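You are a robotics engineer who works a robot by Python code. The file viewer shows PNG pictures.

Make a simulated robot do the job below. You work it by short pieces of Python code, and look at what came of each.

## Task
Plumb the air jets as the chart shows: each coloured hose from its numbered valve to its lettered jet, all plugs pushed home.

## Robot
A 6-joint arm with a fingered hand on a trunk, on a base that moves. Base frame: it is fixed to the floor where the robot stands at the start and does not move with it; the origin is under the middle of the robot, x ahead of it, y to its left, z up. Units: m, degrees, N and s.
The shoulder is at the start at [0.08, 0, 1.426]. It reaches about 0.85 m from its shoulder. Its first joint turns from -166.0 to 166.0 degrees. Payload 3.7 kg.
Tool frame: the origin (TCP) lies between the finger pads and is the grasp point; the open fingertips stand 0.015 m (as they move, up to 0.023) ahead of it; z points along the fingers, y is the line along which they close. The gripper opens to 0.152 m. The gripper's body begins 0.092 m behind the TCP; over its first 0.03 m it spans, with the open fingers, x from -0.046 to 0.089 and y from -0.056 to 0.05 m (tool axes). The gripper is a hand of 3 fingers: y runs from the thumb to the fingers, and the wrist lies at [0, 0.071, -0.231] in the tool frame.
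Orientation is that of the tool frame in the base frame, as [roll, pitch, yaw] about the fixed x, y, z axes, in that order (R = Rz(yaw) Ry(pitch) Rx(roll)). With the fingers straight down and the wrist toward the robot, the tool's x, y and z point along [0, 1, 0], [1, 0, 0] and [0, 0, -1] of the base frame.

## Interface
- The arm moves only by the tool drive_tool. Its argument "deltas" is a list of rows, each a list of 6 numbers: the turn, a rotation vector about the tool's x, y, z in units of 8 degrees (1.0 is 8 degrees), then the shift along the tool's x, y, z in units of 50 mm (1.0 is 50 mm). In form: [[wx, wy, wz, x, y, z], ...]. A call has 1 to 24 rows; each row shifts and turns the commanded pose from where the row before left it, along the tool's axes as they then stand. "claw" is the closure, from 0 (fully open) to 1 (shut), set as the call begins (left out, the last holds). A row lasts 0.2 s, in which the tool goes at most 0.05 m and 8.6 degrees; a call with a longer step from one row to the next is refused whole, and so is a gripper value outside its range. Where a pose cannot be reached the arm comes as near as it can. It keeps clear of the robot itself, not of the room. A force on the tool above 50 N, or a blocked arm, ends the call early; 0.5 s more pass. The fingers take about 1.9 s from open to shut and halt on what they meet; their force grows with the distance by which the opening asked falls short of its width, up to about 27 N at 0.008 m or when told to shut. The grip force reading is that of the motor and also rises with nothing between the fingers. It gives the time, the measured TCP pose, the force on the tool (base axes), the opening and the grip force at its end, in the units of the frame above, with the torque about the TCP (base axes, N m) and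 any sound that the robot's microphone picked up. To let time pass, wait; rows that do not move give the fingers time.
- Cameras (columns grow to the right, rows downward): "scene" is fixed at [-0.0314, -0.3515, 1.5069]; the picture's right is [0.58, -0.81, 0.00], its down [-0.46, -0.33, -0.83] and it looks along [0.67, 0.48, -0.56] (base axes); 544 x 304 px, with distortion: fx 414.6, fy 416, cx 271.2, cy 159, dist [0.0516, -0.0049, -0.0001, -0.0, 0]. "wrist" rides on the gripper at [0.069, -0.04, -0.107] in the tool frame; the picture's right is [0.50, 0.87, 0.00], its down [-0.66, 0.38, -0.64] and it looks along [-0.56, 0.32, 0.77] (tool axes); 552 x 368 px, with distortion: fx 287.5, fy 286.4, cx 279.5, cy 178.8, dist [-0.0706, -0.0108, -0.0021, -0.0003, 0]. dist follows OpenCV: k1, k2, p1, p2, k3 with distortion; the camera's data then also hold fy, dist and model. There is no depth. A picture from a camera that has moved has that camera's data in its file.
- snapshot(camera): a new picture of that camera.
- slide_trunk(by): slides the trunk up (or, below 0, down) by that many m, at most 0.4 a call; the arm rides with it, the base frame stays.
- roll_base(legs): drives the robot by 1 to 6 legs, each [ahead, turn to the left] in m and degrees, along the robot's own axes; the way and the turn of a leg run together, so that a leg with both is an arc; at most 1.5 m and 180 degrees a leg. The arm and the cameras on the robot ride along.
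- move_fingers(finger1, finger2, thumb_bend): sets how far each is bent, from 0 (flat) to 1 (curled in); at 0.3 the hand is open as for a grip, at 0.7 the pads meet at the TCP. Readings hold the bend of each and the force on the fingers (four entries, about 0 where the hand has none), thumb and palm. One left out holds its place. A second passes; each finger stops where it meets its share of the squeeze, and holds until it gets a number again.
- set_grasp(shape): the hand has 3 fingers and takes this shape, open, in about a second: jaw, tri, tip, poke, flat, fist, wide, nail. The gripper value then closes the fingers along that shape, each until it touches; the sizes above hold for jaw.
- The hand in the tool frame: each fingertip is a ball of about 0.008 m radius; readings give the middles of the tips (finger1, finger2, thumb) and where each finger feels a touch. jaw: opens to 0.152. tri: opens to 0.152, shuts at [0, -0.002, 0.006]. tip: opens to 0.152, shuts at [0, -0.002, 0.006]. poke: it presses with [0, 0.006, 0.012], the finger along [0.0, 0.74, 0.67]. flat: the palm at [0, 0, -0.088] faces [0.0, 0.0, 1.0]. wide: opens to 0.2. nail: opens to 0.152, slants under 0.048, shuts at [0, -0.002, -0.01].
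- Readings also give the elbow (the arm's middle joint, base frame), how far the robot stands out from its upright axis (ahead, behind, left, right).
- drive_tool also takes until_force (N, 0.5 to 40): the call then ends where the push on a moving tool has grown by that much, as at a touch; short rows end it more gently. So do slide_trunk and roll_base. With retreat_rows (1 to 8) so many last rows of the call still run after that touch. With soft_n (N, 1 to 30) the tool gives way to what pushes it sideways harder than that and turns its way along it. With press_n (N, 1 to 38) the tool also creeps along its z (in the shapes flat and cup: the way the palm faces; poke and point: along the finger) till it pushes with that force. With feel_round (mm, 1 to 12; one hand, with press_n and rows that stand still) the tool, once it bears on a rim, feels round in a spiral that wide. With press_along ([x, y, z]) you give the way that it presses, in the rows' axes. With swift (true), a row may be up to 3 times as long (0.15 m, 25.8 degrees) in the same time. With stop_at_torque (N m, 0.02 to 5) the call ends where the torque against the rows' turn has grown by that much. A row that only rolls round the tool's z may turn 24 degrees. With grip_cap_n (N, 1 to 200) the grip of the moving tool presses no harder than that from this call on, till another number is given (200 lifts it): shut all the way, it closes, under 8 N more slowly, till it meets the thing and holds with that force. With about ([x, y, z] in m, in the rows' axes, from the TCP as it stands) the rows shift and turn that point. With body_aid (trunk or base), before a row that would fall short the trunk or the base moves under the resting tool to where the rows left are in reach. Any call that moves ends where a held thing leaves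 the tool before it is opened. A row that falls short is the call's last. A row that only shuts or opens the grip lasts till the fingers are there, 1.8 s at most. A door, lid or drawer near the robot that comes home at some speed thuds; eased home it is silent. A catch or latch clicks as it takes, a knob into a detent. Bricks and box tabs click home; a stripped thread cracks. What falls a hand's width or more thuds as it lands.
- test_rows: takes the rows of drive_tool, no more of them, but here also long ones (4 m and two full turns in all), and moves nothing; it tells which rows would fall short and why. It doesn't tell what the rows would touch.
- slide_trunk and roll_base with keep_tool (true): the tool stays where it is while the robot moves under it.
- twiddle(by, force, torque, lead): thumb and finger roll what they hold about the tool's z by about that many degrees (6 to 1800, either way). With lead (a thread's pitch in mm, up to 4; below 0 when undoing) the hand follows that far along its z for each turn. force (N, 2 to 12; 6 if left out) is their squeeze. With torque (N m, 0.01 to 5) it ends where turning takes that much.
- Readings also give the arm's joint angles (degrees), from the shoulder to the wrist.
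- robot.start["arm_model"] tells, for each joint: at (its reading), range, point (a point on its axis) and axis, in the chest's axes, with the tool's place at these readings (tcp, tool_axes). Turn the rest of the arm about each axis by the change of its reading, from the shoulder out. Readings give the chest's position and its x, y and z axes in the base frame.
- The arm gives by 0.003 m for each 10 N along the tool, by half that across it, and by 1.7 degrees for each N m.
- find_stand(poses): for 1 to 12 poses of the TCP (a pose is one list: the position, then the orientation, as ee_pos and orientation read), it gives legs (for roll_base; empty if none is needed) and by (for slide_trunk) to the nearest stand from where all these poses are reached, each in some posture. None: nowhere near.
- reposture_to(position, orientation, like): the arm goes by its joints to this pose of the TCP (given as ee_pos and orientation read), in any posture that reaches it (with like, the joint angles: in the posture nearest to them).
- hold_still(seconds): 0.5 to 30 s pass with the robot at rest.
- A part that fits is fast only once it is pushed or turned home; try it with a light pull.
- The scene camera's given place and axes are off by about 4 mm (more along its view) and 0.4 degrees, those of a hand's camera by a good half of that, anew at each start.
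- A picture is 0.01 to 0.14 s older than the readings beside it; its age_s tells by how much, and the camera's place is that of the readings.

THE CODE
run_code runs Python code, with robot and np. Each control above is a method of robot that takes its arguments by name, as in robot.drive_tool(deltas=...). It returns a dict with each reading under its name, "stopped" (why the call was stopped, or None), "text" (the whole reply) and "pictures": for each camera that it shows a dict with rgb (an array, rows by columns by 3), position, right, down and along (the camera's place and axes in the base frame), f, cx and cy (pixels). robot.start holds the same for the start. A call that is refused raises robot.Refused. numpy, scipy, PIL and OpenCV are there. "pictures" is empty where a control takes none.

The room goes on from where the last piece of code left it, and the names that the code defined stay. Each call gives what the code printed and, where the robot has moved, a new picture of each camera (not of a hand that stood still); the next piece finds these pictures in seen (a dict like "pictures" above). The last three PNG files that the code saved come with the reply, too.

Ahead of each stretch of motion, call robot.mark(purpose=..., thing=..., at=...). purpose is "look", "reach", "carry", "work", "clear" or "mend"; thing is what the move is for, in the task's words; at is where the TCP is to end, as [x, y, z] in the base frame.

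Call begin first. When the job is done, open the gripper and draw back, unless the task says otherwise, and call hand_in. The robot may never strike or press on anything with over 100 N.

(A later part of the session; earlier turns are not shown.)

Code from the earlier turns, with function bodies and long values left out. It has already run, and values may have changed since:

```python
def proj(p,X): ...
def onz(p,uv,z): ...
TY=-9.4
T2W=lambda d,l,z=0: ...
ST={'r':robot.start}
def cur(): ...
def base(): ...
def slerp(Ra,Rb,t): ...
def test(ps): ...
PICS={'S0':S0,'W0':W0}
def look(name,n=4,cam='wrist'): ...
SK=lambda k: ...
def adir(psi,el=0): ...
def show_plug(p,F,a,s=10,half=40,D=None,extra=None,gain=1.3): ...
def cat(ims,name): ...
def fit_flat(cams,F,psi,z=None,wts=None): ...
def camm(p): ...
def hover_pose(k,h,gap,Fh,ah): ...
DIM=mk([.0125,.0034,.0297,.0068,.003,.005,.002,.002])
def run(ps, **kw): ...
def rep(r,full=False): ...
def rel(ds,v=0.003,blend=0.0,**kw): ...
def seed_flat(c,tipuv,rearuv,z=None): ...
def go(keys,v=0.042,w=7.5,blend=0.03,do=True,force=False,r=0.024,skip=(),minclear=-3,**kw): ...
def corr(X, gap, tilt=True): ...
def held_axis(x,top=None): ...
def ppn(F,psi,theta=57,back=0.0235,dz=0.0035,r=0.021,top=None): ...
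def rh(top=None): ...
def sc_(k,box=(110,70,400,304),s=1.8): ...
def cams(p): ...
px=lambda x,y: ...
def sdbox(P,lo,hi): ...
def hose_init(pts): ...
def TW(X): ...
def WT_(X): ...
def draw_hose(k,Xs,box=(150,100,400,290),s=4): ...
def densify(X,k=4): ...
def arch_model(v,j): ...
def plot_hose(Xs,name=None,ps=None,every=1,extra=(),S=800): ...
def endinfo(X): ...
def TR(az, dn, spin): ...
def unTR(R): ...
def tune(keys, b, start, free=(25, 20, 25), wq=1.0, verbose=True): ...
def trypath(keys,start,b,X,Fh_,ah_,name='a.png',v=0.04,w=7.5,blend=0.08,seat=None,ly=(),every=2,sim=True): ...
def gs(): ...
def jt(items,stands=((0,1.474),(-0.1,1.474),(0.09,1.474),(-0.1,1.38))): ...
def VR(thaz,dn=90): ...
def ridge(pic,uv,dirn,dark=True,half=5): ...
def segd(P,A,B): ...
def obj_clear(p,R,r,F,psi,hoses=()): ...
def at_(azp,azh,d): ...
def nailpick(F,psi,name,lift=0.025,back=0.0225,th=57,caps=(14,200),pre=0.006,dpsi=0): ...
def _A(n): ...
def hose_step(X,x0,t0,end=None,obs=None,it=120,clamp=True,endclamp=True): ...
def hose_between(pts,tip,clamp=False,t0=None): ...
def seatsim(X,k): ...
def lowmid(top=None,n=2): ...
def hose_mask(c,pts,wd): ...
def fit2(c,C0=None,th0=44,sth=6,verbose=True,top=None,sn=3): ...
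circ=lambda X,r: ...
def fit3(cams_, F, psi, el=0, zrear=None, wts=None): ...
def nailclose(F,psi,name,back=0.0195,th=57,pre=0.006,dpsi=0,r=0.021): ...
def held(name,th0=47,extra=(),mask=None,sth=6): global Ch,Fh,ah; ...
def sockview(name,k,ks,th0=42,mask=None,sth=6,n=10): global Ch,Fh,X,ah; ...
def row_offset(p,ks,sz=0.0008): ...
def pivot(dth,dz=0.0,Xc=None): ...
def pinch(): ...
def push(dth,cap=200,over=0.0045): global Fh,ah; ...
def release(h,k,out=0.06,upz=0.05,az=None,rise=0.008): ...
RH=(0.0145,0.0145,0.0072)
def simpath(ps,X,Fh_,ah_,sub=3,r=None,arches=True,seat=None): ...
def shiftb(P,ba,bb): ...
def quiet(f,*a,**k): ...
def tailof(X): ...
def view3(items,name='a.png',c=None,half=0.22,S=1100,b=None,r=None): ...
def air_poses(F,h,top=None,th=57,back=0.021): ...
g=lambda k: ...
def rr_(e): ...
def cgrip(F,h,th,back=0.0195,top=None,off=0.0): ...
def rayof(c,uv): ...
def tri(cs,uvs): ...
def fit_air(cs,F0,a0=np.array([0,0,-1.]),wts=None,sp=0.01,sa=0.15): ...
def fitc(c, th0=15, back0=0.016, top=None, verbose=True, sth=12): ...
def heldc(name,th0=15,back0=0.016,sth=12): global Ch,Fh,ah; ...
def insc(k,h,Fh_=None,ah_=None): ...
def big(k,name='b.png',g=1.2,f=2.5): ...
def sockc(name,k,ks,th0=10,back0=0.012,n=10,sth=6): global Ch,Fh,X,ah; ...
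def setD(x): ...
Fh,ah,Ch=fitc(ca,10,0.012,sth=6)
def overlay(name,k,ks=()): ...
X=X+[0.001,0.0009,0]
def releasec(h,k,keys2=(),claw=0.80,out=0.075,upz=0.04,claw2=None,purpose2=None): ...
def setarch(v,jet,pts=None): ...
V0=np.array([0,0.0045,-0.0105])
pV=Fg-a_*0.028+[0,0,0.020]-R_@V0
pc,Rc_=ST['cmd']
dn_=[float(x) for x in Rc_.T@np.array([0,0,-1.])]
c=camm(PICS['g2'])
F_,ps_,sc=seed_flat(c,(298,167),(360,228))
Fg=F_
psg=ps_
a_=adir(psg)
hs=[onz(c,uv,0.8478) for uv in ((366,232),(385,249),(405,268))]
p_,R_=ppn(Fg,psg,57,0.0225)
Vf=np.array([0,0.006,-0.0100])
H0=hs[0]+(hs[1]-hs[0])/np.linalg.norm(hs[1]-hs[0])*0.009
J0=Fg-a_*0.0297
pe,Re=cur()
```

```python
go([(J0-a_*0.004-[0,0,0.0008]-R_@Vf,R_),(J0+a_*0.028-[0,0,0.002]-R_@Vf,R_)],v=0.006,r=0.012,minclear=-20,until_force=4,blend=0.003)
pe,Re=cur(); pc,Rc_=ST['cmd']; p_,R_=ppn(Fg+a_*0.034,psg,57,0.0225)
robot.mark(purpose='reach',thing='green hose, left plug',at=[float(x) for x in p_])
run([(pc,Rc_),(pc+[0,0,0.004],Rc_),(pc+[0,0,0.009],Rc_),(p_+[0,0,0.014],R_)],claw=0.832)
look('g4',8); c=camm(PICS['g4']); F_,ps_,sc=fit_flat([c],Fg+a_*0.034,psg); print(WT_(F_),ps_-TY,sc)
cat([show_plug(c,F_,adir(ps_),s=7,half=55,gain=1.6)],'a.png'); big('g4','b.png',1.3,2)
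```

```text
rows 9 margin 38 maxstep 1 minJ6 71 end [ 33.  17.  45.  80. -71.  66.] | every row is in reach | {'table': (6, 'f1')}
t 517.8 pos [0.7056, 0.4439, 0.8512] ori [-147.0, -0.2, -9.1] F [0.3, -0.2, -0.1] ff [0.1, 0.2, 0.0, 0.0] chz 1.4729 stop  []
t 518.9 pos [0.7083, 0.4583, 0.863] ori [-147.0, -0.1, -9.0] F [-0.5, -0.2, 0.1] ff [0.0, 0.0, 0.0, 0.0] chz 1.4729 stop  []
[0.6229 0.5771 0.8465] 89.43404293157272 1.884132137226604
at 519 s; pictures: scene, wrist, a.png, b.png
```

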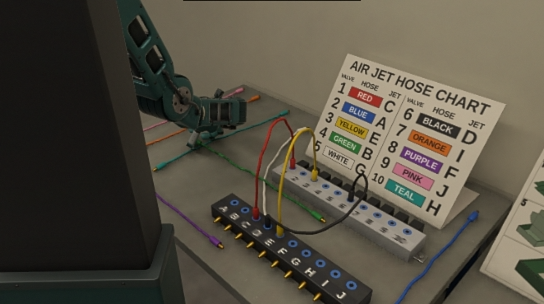

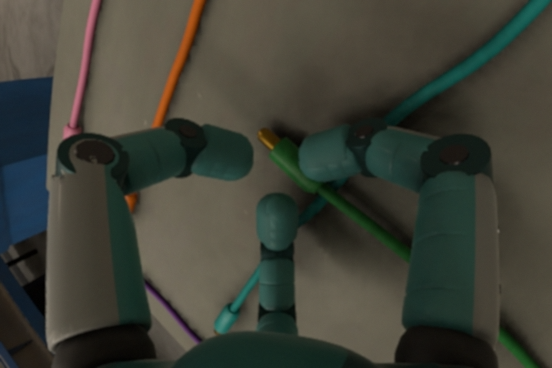

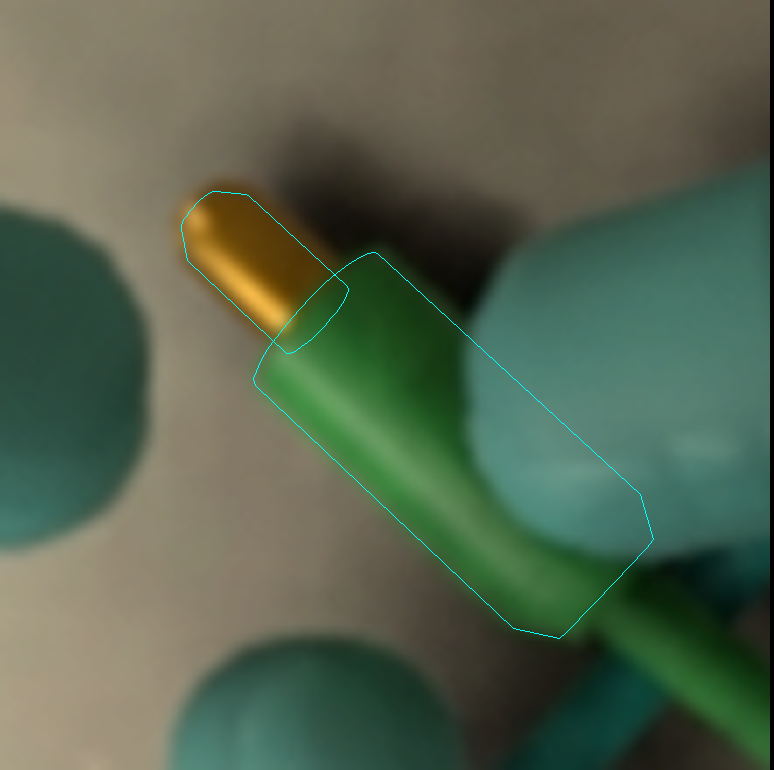

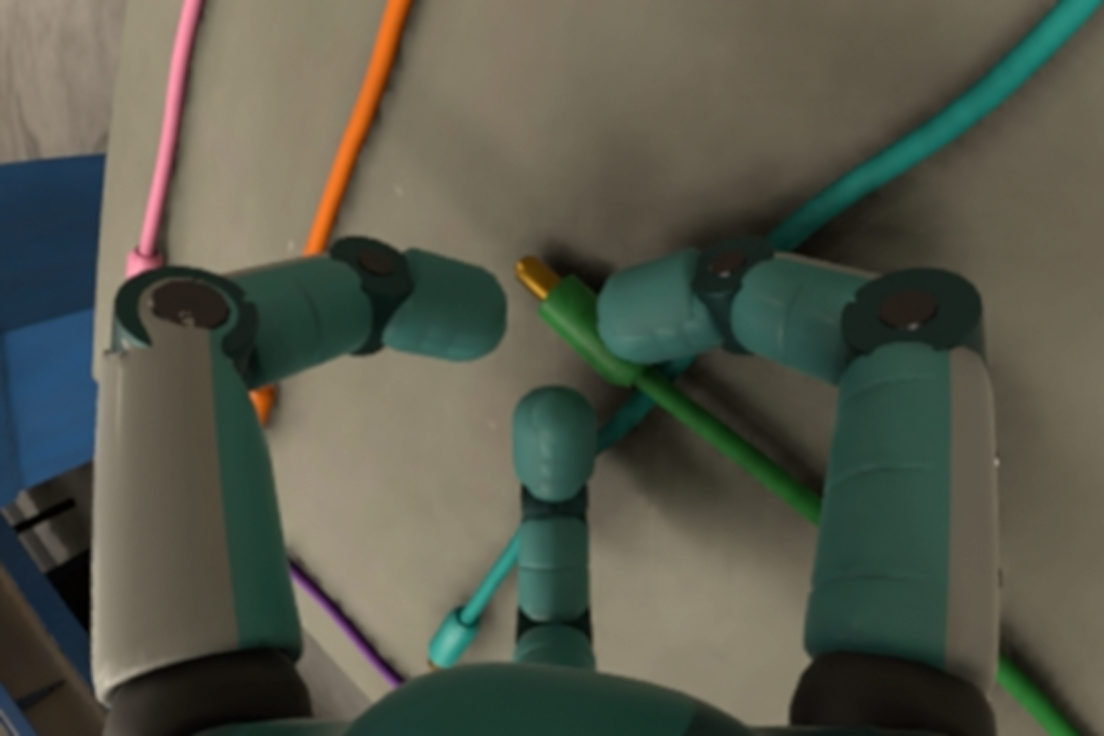

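```python
Fg=F_; psg=ps_; a_=adir(psg); p_,R_=ppn(Fg,psg,57,0.0225)
J0=Fg-a_*0.0297; J0[2]=0.8595
robot.mark(purpose='mend',thing='green hose: slide its plug off the teal hose',at=[float(x) for x in J0+a_*0.036-R_@Vf])
go([(J0-a_*0.007+[0,0,0.009]-R_@Vf,R_)],v=0.01,r=0.012,claw=0.943,minclear=-20)
go([(J0-a_*0.007-R_@Vf,R_),(J0+a_*0.036-[0,0,0.0005]-R_@Vf,R_)],v=0.005,r=0.012,minclear=-20,until_force=3,blend=0.001)
pe,Re=cur(); print('V',np.round(WT_(pe+Re@Vf-Fg)*1e3,1)); pc,Rc_=ST['cmd']; p_,R_=ppn(Fg+a_*0.039,psg,57,0.0225)
robot.mark(purpose='reach',thing='green hose, left plug',at=[float(x) for x in p_])
run([(pc,Rc_),(pc+[0,0,0.004],Rc_),(p_+[0,0,0.014],R_)],claw=0.832)
look('g5',8); c=camm(PICS['g5']); F_,ps_,sc=fit_flat([c],Fg+a_*0.039,psg); print(WT_(F_),ps_-TY,sc)
cat([show_plug(c,F_,adir(ps_),s=7,half=55,gain=1.6)],'a.png'); big('g5','b.png',1.3,2)
```

```text
rows 2 margin 43 maxstep 2 minJ6 70 end [ 33.  14.  53.  79. -72.  71.] | every row is in reach | {'table': (18, 'f1')}
t 519.7 pos [0.703, 0.4401, 0.8645] ori [-146.9, -0.1, -10.1] F [0.4, -0.2, 0.2] ff [0.0, 0.0, 0.0, 0.1] chz 1.4729 stop  []
rows 12 margin 41 maxstep 2 minJ6 65 end [ 26.  19.  43.  83. -65.  67.] | every row is in reach | {'table': (9, 'f1')}
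t 522.5 pos [0.7112, 0.4819, 0.8546] ori [-146.9, -0.1, -10.1] F [0.4, -0.1, 0.4] ff [0.1, 0.3, 0.0, 0.0] chz 1.4729 stop  []
V [-0.1  4.  13.2]
t 523.4 pos [0.7134, 0.495, 0.8621] ori [-146.9, -0.1, -10.1] F [-0.3, 0.0, 0.4] ff [0.0, 0.1, 0.0, 0.1] chz 1.4717 stop  []
[0.624  0.6116 0.8465] 88.29011260143145 1.8618543081445713
at 523 s; pictures: scene, wrist, a.png, b.png
```

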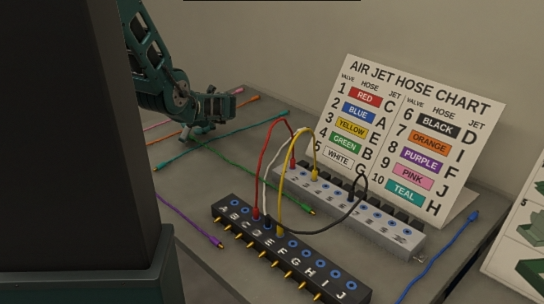

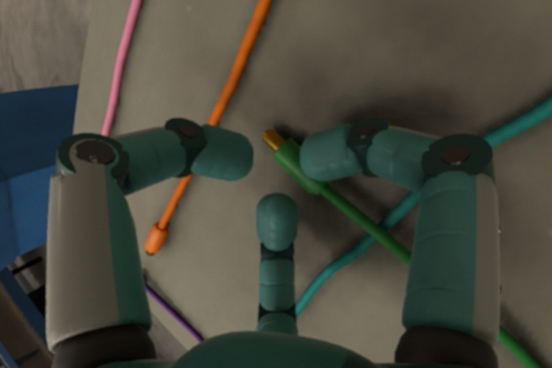

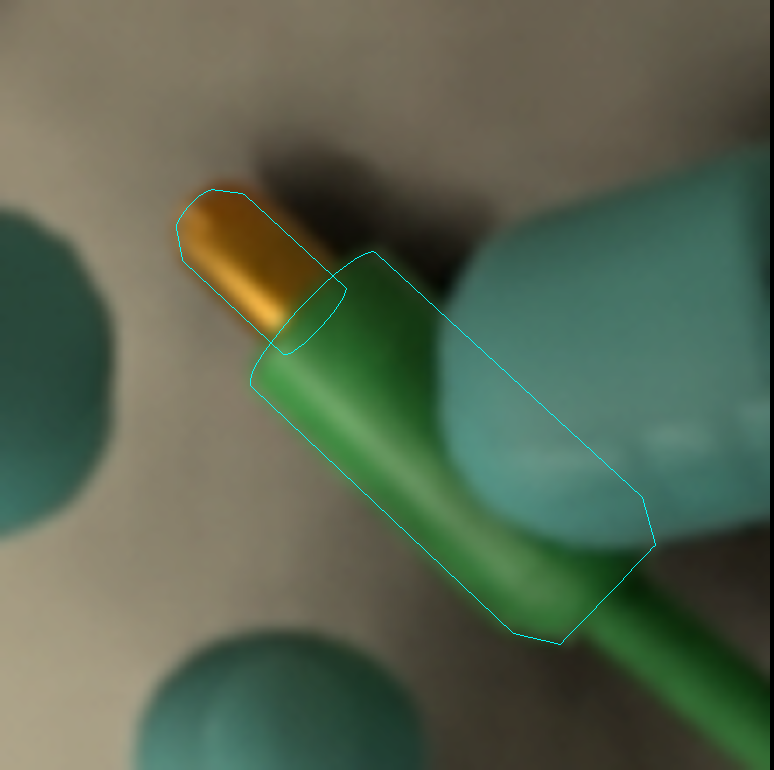

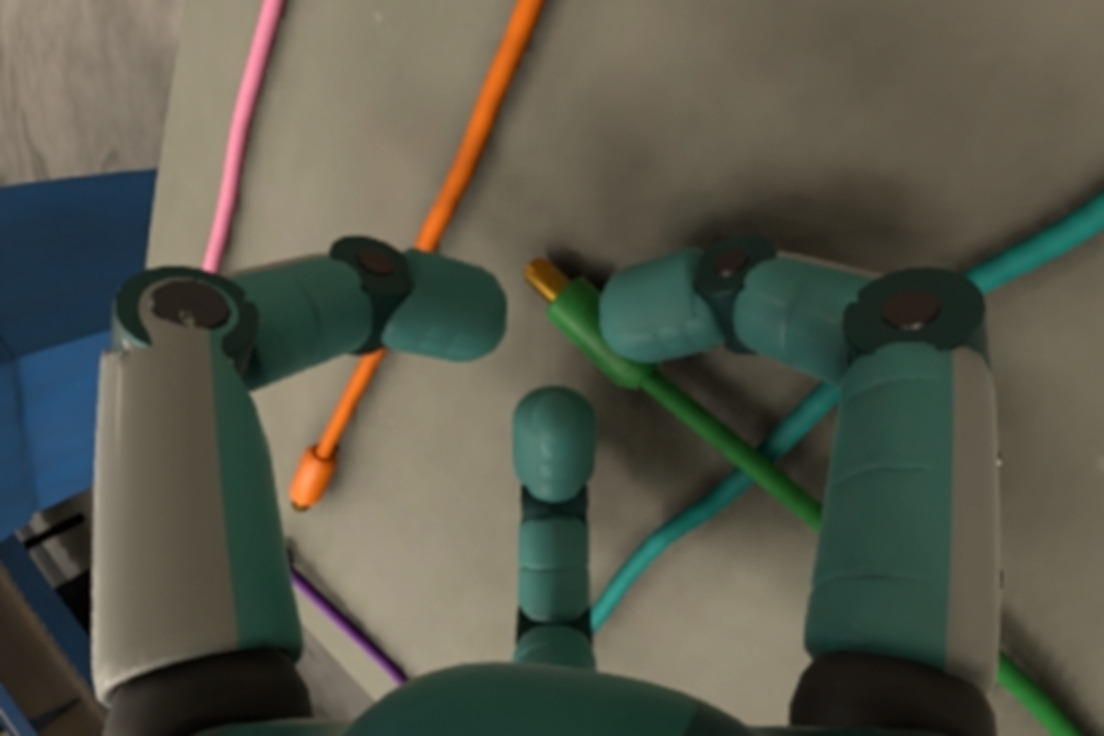

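```python
Fg=F_; psg=ps_; ST['top']='th'
_=nailclose(Fg,psg,'g6',back=0.0230); print(ST['r']['bend'])
```

```text
rows 8 margin 33 maxstep 3 minJ6 63 end [ 25.  22.  35.  87. -63.  61.] | every row is in reach | {'table': (-8, 'f1')}
t 525.3 pos [0.7144, 0.4879, 0.8475] ori [-146.9, -0.1, -11.4] F [-0.6, 0.5, 0.8] ff [0.0, 0.4, 0.0, 0.0] chz 1.4717 stop stopped in row 7: the force on the tool changed by as much a []
rel [ 1.5 -2.3  0.2]
t 527.8 pos [0.7141, 0.4872, 0.8465] ori [-146.8, 0.0, -11.4] F [1.1, 0.5, 1.7] ff [9.3, 9.6, 2.2, 0.0] chz 1.4717 stop  ['mean force: [0.04, 0.35, 1.84]']
[9.3, 9.6, 2.2] [[13.1, 7.4, -10.7], [-13.0, 8.3, -10.0], [-0.1, -11.6, -12.9]] [[6.1, 9.2, -6.0], [-5.8, 7.4, -5.7], [-0.3, -4.4, -5.8]]
back 24.1 theta 53.0 ntilt -0.2 seat -0.4 0.5 sc 1.65 tip [ -0.4 -21.3  15.8]
[0.72, 0.72, 0.94]
at 528 s; pictures: scene, wrist, a.png
```

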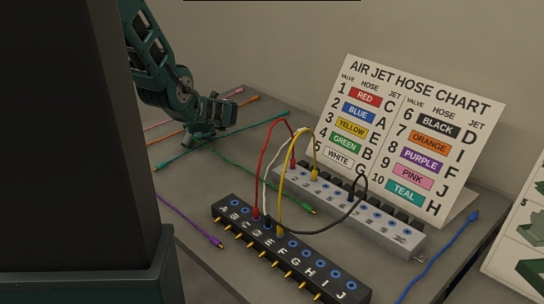

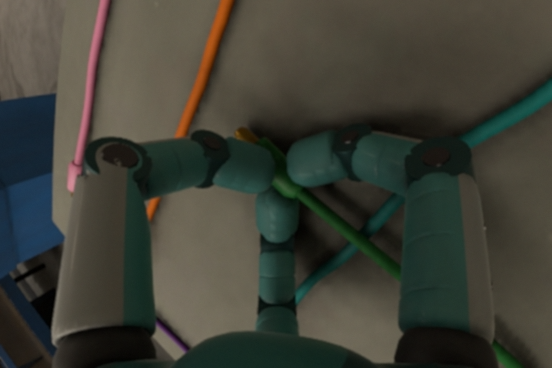

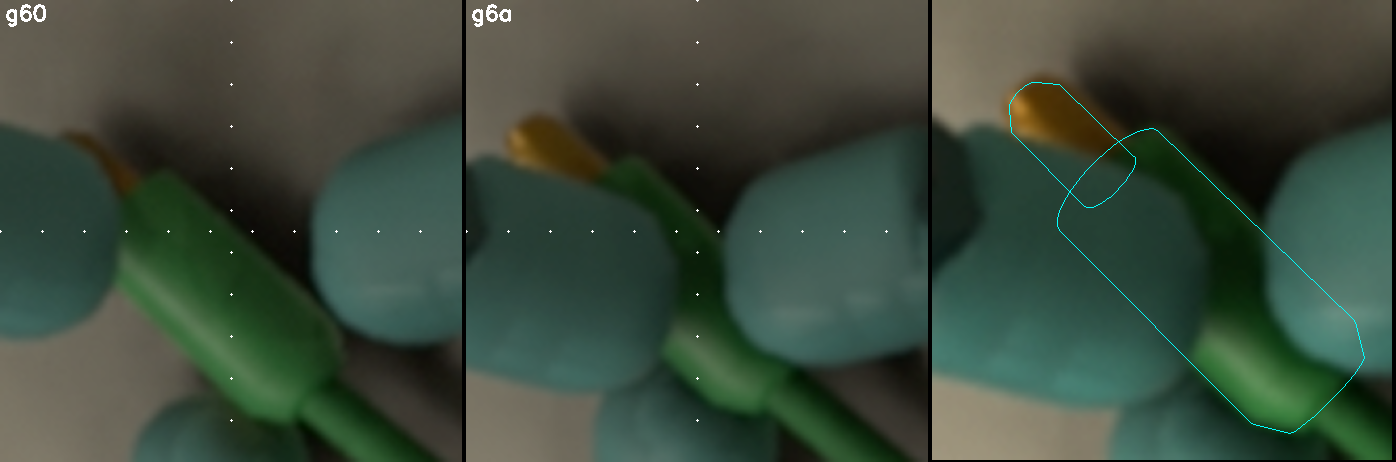

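```python
pc,Rc_=ST['cmd']; a_=adir(psg); n_=pc+a_*0.004
run([(pc,Rc_),(pc+[0,0,0.0012],Rc_),(pc+[0,0,0.0015],Rc_),(n_+[0,0,0.0012],Rc_)],claw=0.865)
pc,Rc_=ST['cmd']; run([(pc,Rc_)]+[(n_,Rc_)]*5,claw=1.0,grip_cap_n=9); gs(); _=held('g7',55)
```

```text
t 529.1 pos [0.7137, 0.4933, 0.8476] ori [-147.0, 0.0, -11.4] F [0.6, 0.0, 0.1] ff [0.1, 0.5, 0.0, 0.0] chz 1.4717 stop  []
t 530.6 pos [0.7146, 0.4927, 0.8467] ori [-146.8, -0.1, -11.5] F [0.0, 1.0, 1.4] ff [6.5, 7.2, 3.3, 0.0] chz 1.4717 stop  ['mean force: [-0.13, -0.05, 1.66]']
[6.5, 7.2, 3.3] [[12.5, 7.5, -10.0], [-13.0, 7.9, -10.1], [0.1, -12.3, -12.0]] [[5.8, 8.3, -5.8], [-6.7, 9.4, -5.5], [0.4, -5.7, -4.7]]
back 19.6 theta 52.9 ntilt -1.3 seat -0.4 0.5 sc 1.56 tip [ -1.3 -17.3  13.2]
at 531 s; pictures: scene, wrist, a.png
```

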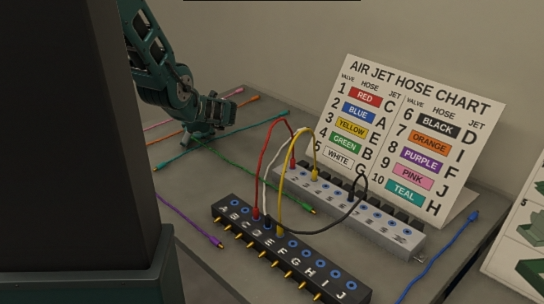

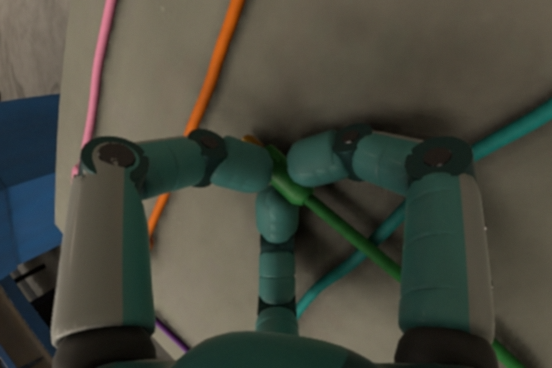

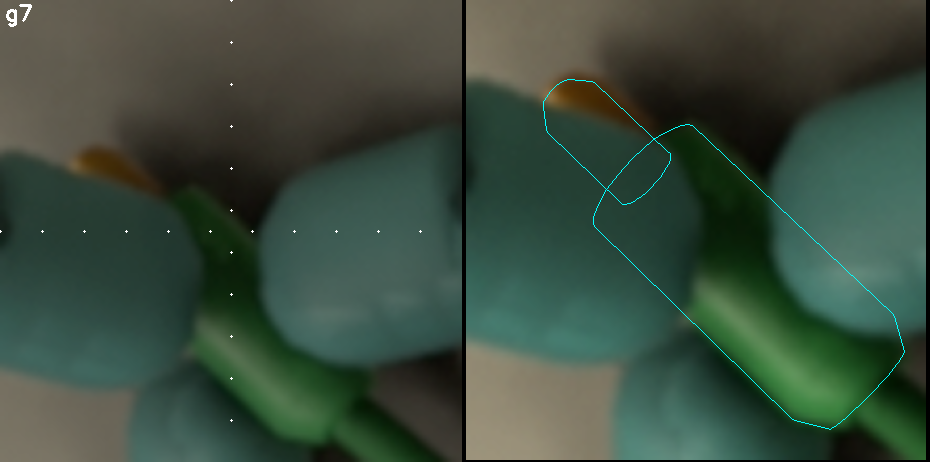

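```python
robot.mark(purpose='carry',thing='green hose, first plug to jet B',at=[float(x) for x in SK('B')+[0,0,0.04]])
rel([(0,0,0.012)],v=0.004,claw=1.0,grip_cap_n=14); rel([(0,0,0.016)],v=0.008,claw=1.0,grip_cap_n=18); gs(); _=held('g8',47)
```

```text
t 531.9 pos [0.7149, 0.492, 0.8577] ori [-146.8, -0.1, -11.5] F [0.1, -1.0, -0.5] ff [12.5, 13.4, 5.2, 0.0] chz 1.4717 stop  []
t 533.0 pos [0.7144, 0.4926, 0.8737] ori [-147.0, -0.1, -11.4] F [-0.1, 0.6, -0.4] ff [16.1, 17.1, 7.5, 0.1] chz 1.4717 stop  []
[16.1, 17.1, 7.5] [[12.5, 7.5, -10.0], [-13.0, 7.9, -10.1], [-0.3, -9.7, -12.8]] [[5.6, 9.4, -5.4], [-5.7, 9.7, -5.7], [0.7, -3.7, -5.9]]
back 19.8 theta 45.4 ntilt -1.4 seat -0.9 0.8 sc 1.80 tip [ -1.7 -14.9  16.7]
at 533 s; pictures: scene, wrist, a.png
```

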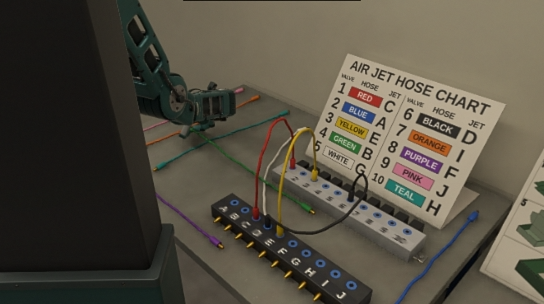

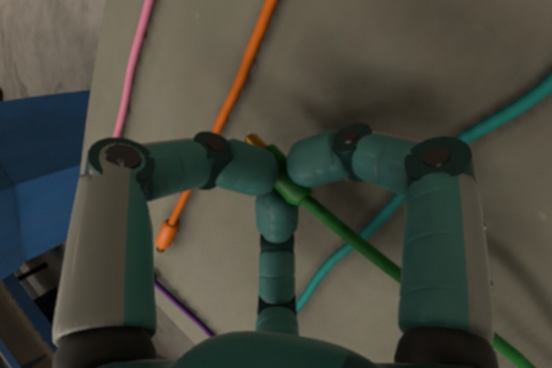

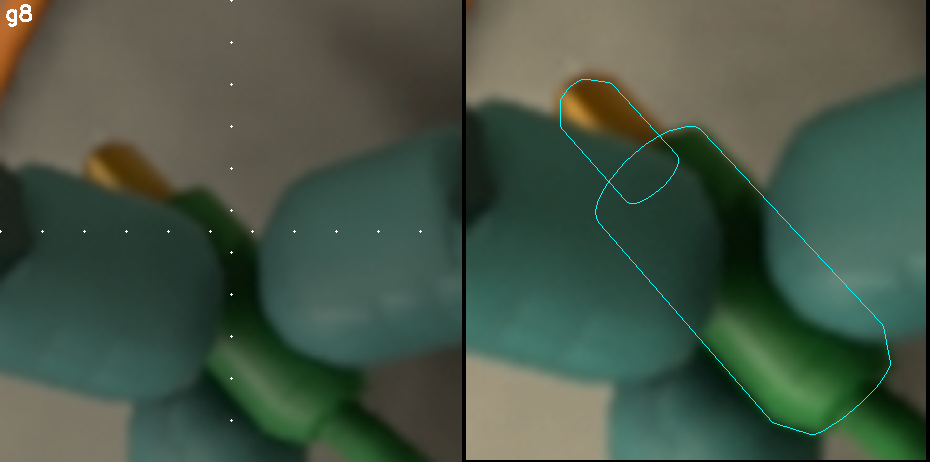

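```python
go([(T2W(0.63,0.59,1.12),TR(86,50,0)),(T2W(0.67,0.66,1.345),TR(70,32,-20))],v=0.038,blend=0.1,r=RH); gs()
look('g9s',2,'scene'); big('g9s','c.png')
if ST['r']['finger forces'][0]>8:
    rep(robot.roll_base(legs=[[-0.32,0]])); ST['cmd']=cur(); gs(); print(base(),WT_(cur()[0]))
_=held('g9',42); look('g10s',2,'scene'); big('g10s')
```

```text
rows 14 margin 26 maxstep 11 minJ6 63 end [ 22.  31. 121.  65. -70. 137.] | every row is in reach | {}
t 536.4 pos [0.7705, 0.538, 1.3445] ori [-123.7, -16.9, -18.6] F [-0.2, -0.5, -0.7] ff [18.8, 17.8, 6.3, 0.1] chz 1.4717 stop  []
[18.8, 17.8, 6.3] [[12.5, 7.5, -10.0], [-12.8, 6.9, -11.3], [-0.1, -9.5, -11.5]] [[6.1, 8.6, -5.4], [-5.8, 8.0, -5.9], [1.0, -3.8, -5.5]]
t 539.5 pos [0.5115, 0.3465, 1.3439] ori [-123.5, -16.9, -18.8] F [-0.1, -0.5, -0.2] ff [17.8, 17.5, 4.7, 0.0] chz 1.4709 stop  []
[17.8, 17.5, 4.7] [[11.9, 6.8, -11.2], [-12.8, 6.9, -11.3], [-0.2, -11.7, -10.1]] [[6.3, 7.8, -6.8], [-5.2, 7.7, -8.0], [-1.6, -7.0, -3.7]]
(0.0028, 0.0018, np.float64(36.333614085073776), 1.4709) [0.448  0.4254 1.3439]
back 19.7 theta 40.1 ntilt 0.3 seat -1.2 2.0 sc 1.66 tip [ -0.7 -14.   17.5]
at 542 s; pictures: scene, wrist, c.png, a.png, b.png
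```

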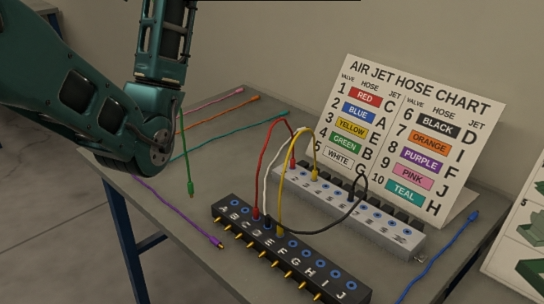

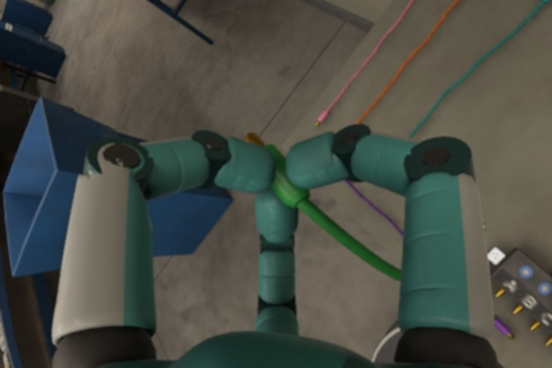

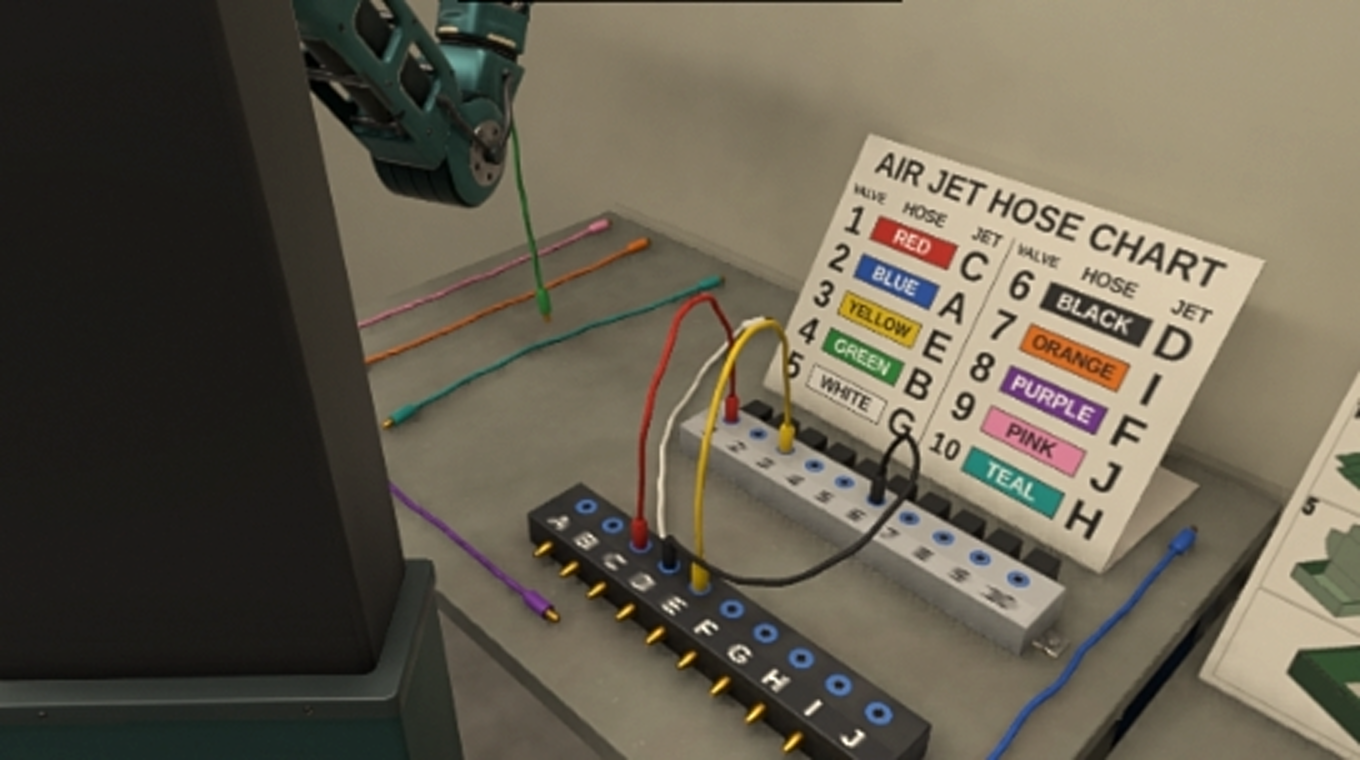

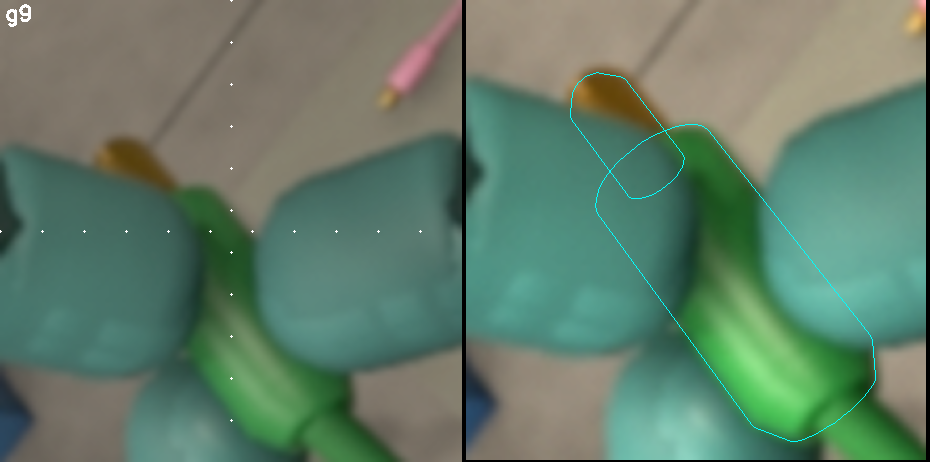

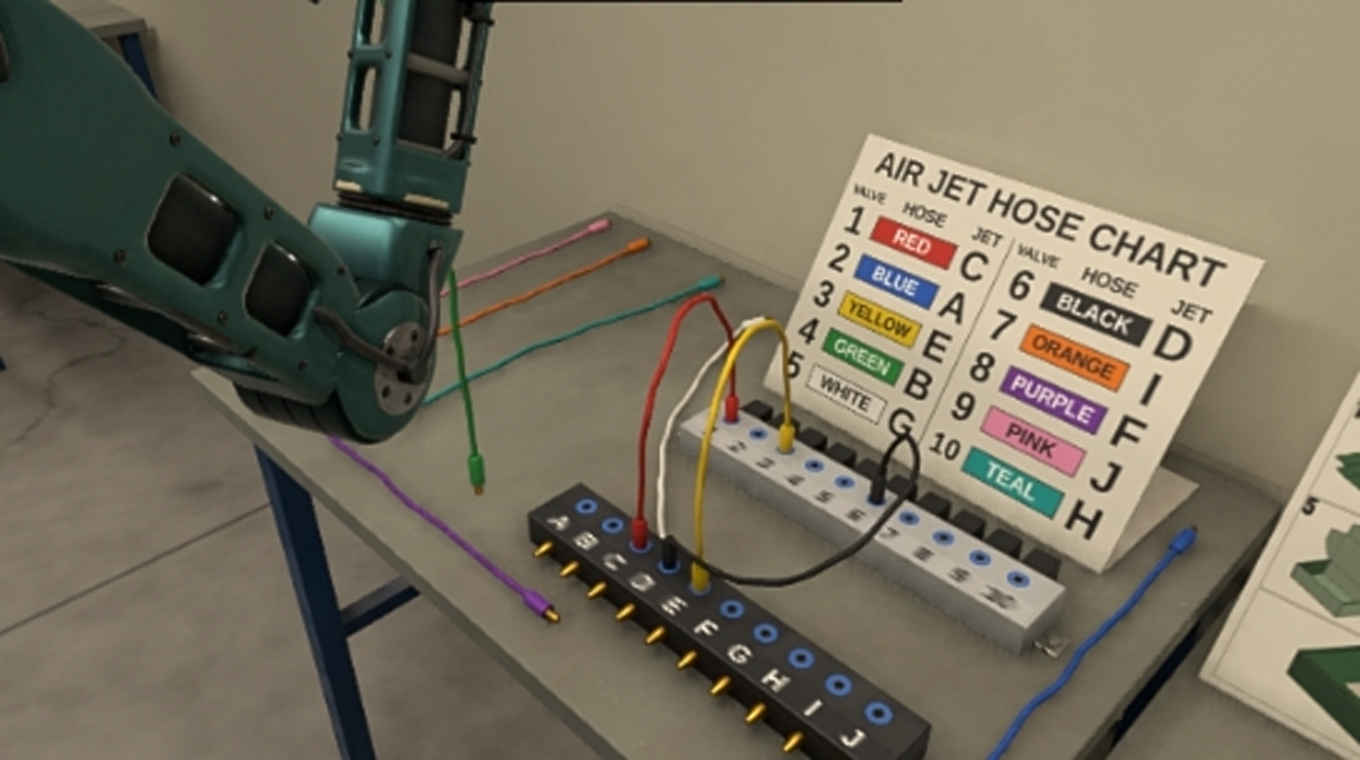

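```python
hB=hover_pose('B',105,0.02,Fh,ah)
kC=tune([((0.38,0.38,1.335),0,30,-52),((0.365,0.31,1.23),-30,30,-85),((0.42,0.255,1.08),-55,38,-120),((0.48,0.22,0.99),-72,48,-160)],base(),cur())+[(hB[0]+[0,0,0.02],hB[1]),hB]
psC,_=trypath(kC,ST['cmd'],base(),None,Fh,ah,w=7,sim=False)
t_=test(psC).split('\n')[0]; print(t_)
if t_.startswith('every'):
    run(psC); gs(); _=sockview('gB1','B','AB',38); look('gB1s',2,'scene'); big('gB1s')
```

```text
(0.38, 0.38, 1.335) [ -9.  29. -51.] 16
(0.365, 0.31, 1.23) [-30.  30. -85.] 19
(0.42, 0.255, 1.08) [ -55.   38. -120.] 24
(0.48, 0.22, 0.99) [ -72.   48. -160.] 23
rows 28 margin 4 maxstep 14 minJ6 70 end [ 16.  35.  47.  -0. -82. 104.]
marg [26, 23, 17, 12, 8, 5, 4, 4, 6, 9, 14, 16, 15, 16, 17, 19, 22, 23, 23, 24, 24, 23, 22, 22, 22, 23, 25, 28, 32]
soft [-100, -100, -100, -100, -100, -100, -100, -100, -100, -100, -100, -100, -100, -100, -100, -100, -100, -100, -100, -100, -100, -96, -72, -50, -35, -31, -33, -25, -25]
{'jets': (26, 'th'), 'plugs': (33, 'f2')}
every row is in reach
t 546.5 pos [0.4208, 0.2636, 1.2542] ori [-159.6, -57.1, -58.4] F [0.7, 0.1, -0.1] ff [17.5, 17.7, 3.3, 0.1] chz 1.4703 stop  []
t 549.8 pos [0.525, 0.1229, 0.9176] ori [139.8, 0.1, 5.9] F [-0.3, -0.9, -0.8] ff [17.5, 16.6, 9.2, 0.0] chz 1.4703 stop  []
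[17.5, 16.6, 9.2] [[11.8, 6.9, -8.8], [-11.4, 7.4, -8.5], [0.0, -4.1, -16.0]] [[5.9, 7.3, -6.5], [-6.1, 7.2, -7.7], [0.2, 1.5, -10.7]]
back 21.1 theta 42.4 ntilt 2.9 seat -0.0 -0.6 sc 1.81 tip [  1.6 -15.   18.1]
row [1.9 0.8 0.3] 1.14
tip rel [ 1.4  2.  18.4]
tilt 3.5 [ 0.04  0.05 -1.  ]
at 552 s; pictures: scene, wrist, a.png, b.png
```

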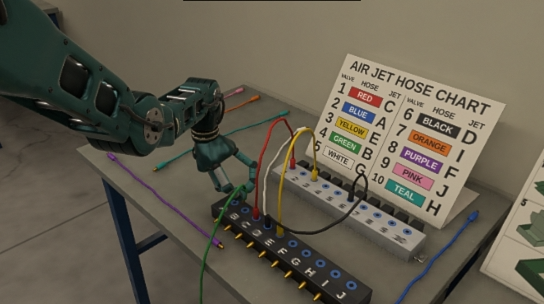

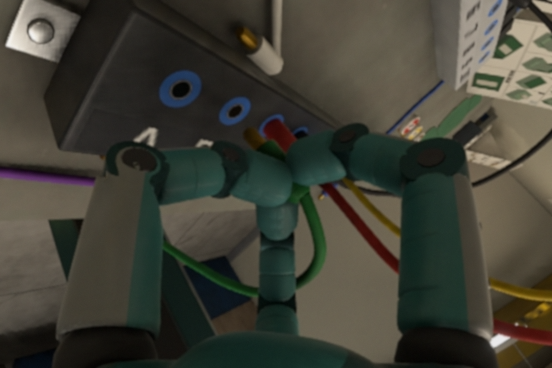

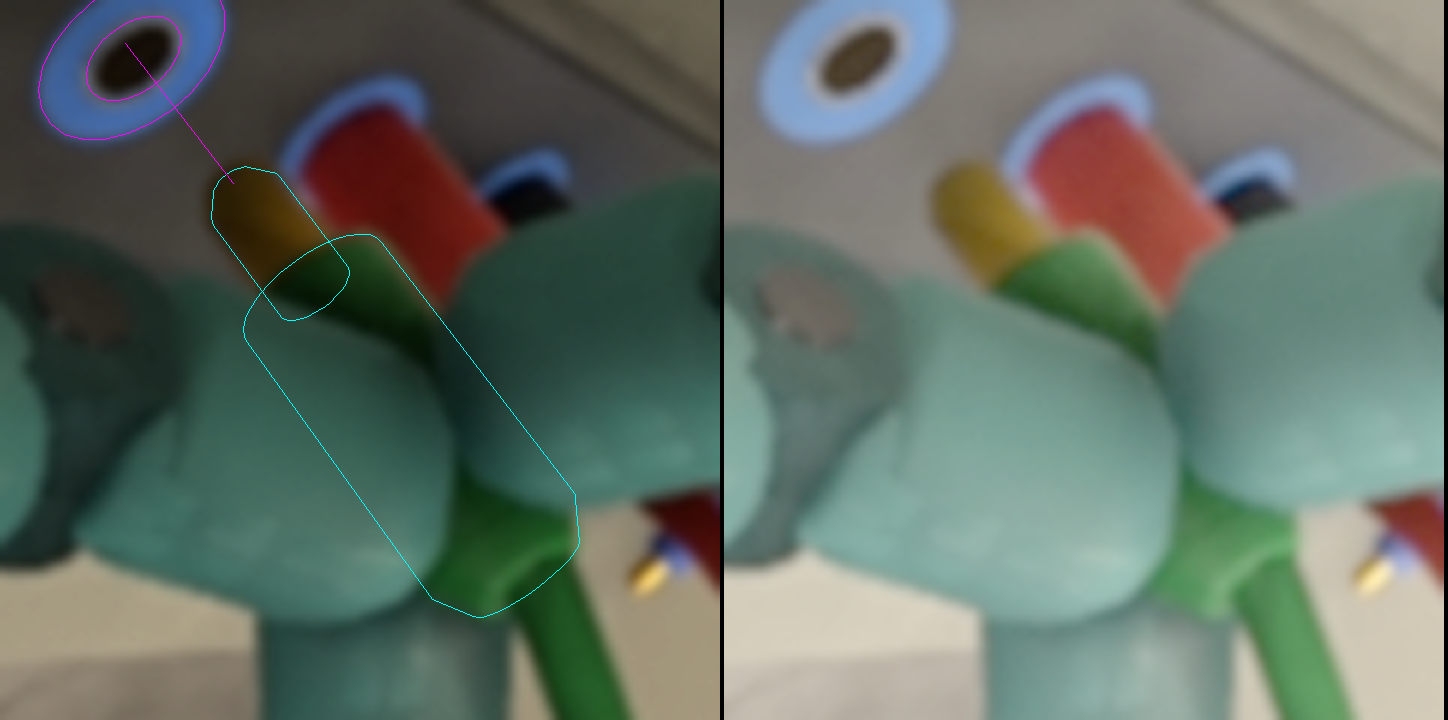

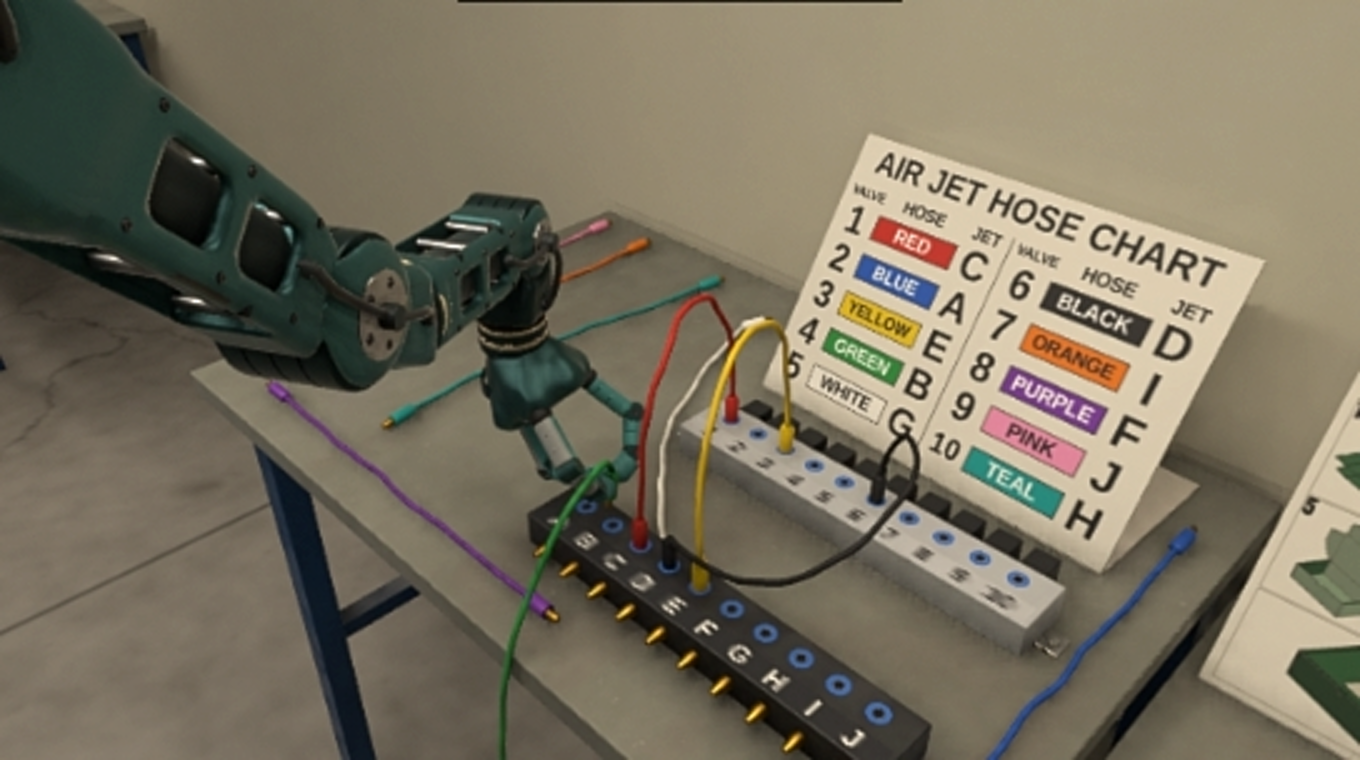

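```python
robot.mark(purpose='work',thing='green hose, plug into jet B',at=[float(x) for x in SK('B')+[0,0,0.01]])
go([corr(X,0.003)],v=0.008,w=4,r=RH); gs(); _=sockview('gB2','B','AB',42)
```

```text
rows 2 margin 27 maxstep 11 minJ6 75 end [ 16.  42.  29.  -1. -75. 105.] | every row is in reach | {'jets': (10, 'th'), 'plugs': (25, 'f2')}
t 552.9 pos [0.5233, 0.1201, 0.9031] ori [137.6, 3.1, 6.1] F [-0.7, -1.1, -0.9] ff [19.0, 19.2, 8.2, 0.0] chz 1.4703 stop  []
[19.0, 19.2, 8.2] [[11.8, 6.9, -8.8], [-11.4, 7.4, -8.5], [-0.2, -1.8, -16.5]] [[5.5, 7.0, -8.2], [-6.0, 6.7, -8.4], [0.0, 3.5, -12.8]]
back 21.6 theta 43.9 ntilt 0.9 seat 0.1 -0.8 sc 1.68 tip [  0.5 -16.1  17.4]
row [-0.1 -0.5  0.5] 0.95
tip rel [-0.5  0.6  3.5]
tilt 2.6 [-0.04  0.02 -1.  ]
at 553 s; pictures: scene, wrist, a.png
```

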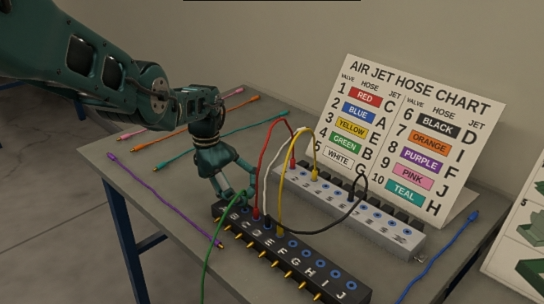

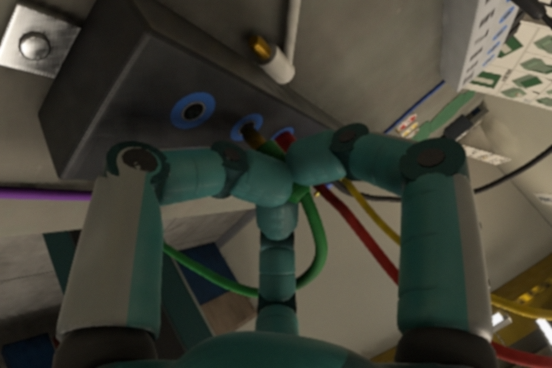

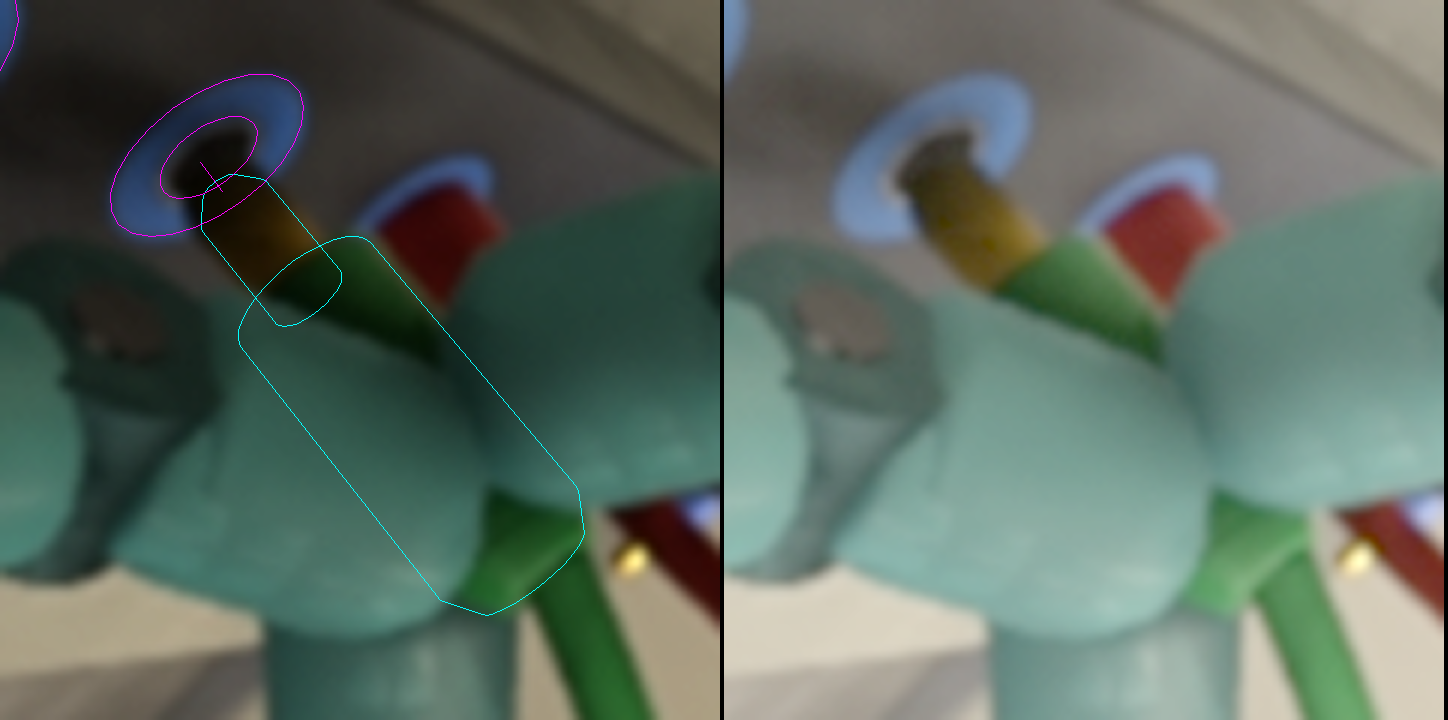

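```python
def footfix(name,duv):
    # duv: where the real tip lies from the drawn one, in pixels of the 6x view
    c=camm(PICS[name]); pe,Re=c['ee']; T=pe+Re@(Fh+ah*DIM['lb']); uv=proj(c,T); o,d=rayof(c,uv+np.array(duv)/6.); T2=o+d*np.linalg.norm(T-o)
    e_=np.r_[(X-T2)[:2],0]; print('shift',np.round(e_*1e3,1),'gap %.1f'%((T2-X)[2]*1e3)); return e_,(T2-X)[2]
e_,g_=footfix('gB2',(-11,0))
r=rel([e_-[0,0,0.0015],e_-[0,0,g_+0.0068]],v=0.002,until_force=4); gs(); _=sockview('gB3','B','AB',44); pinch()
```

```text
shift [ 1.  -1.3  0. ] gap 3.0
t 554.7 pos [0.5256, 0.119, 0.899] ori [137.7, 3.0, 6.2] F [0.3, 1.0, 0.4] ff [19.1, 19.7, 7.7, 0.0] chz 1.4706 stop stopped in row 5: the force on the tool changed by as much a []
[19.1, 19.7, 7.7] [[11.8, 6.9, -8.8], [-11.4, 7.4, -8.5], [-0.2, -1.8, -16.5]] [[5.5, 6.3, -7.5], [-6.2, 7.2, -8.1], [-0.6, 3.1, -11.0]]
back 21.1 theta 49.5 ntilt 3.9 seat 0.7 -1.4 sc 1.68 tip [  2.8 -17.6  15.1]
row [ 1.1 -0.2  0.1] 0.95
tip rel [2.5 2.2 0.3]
tilt 7.2 [-0.02  0.12 -0.99]
pinch [ 2.4 -2.1 33.6] seated at 21.1
at 555 s; pictures: scene, wrist, a.png
```

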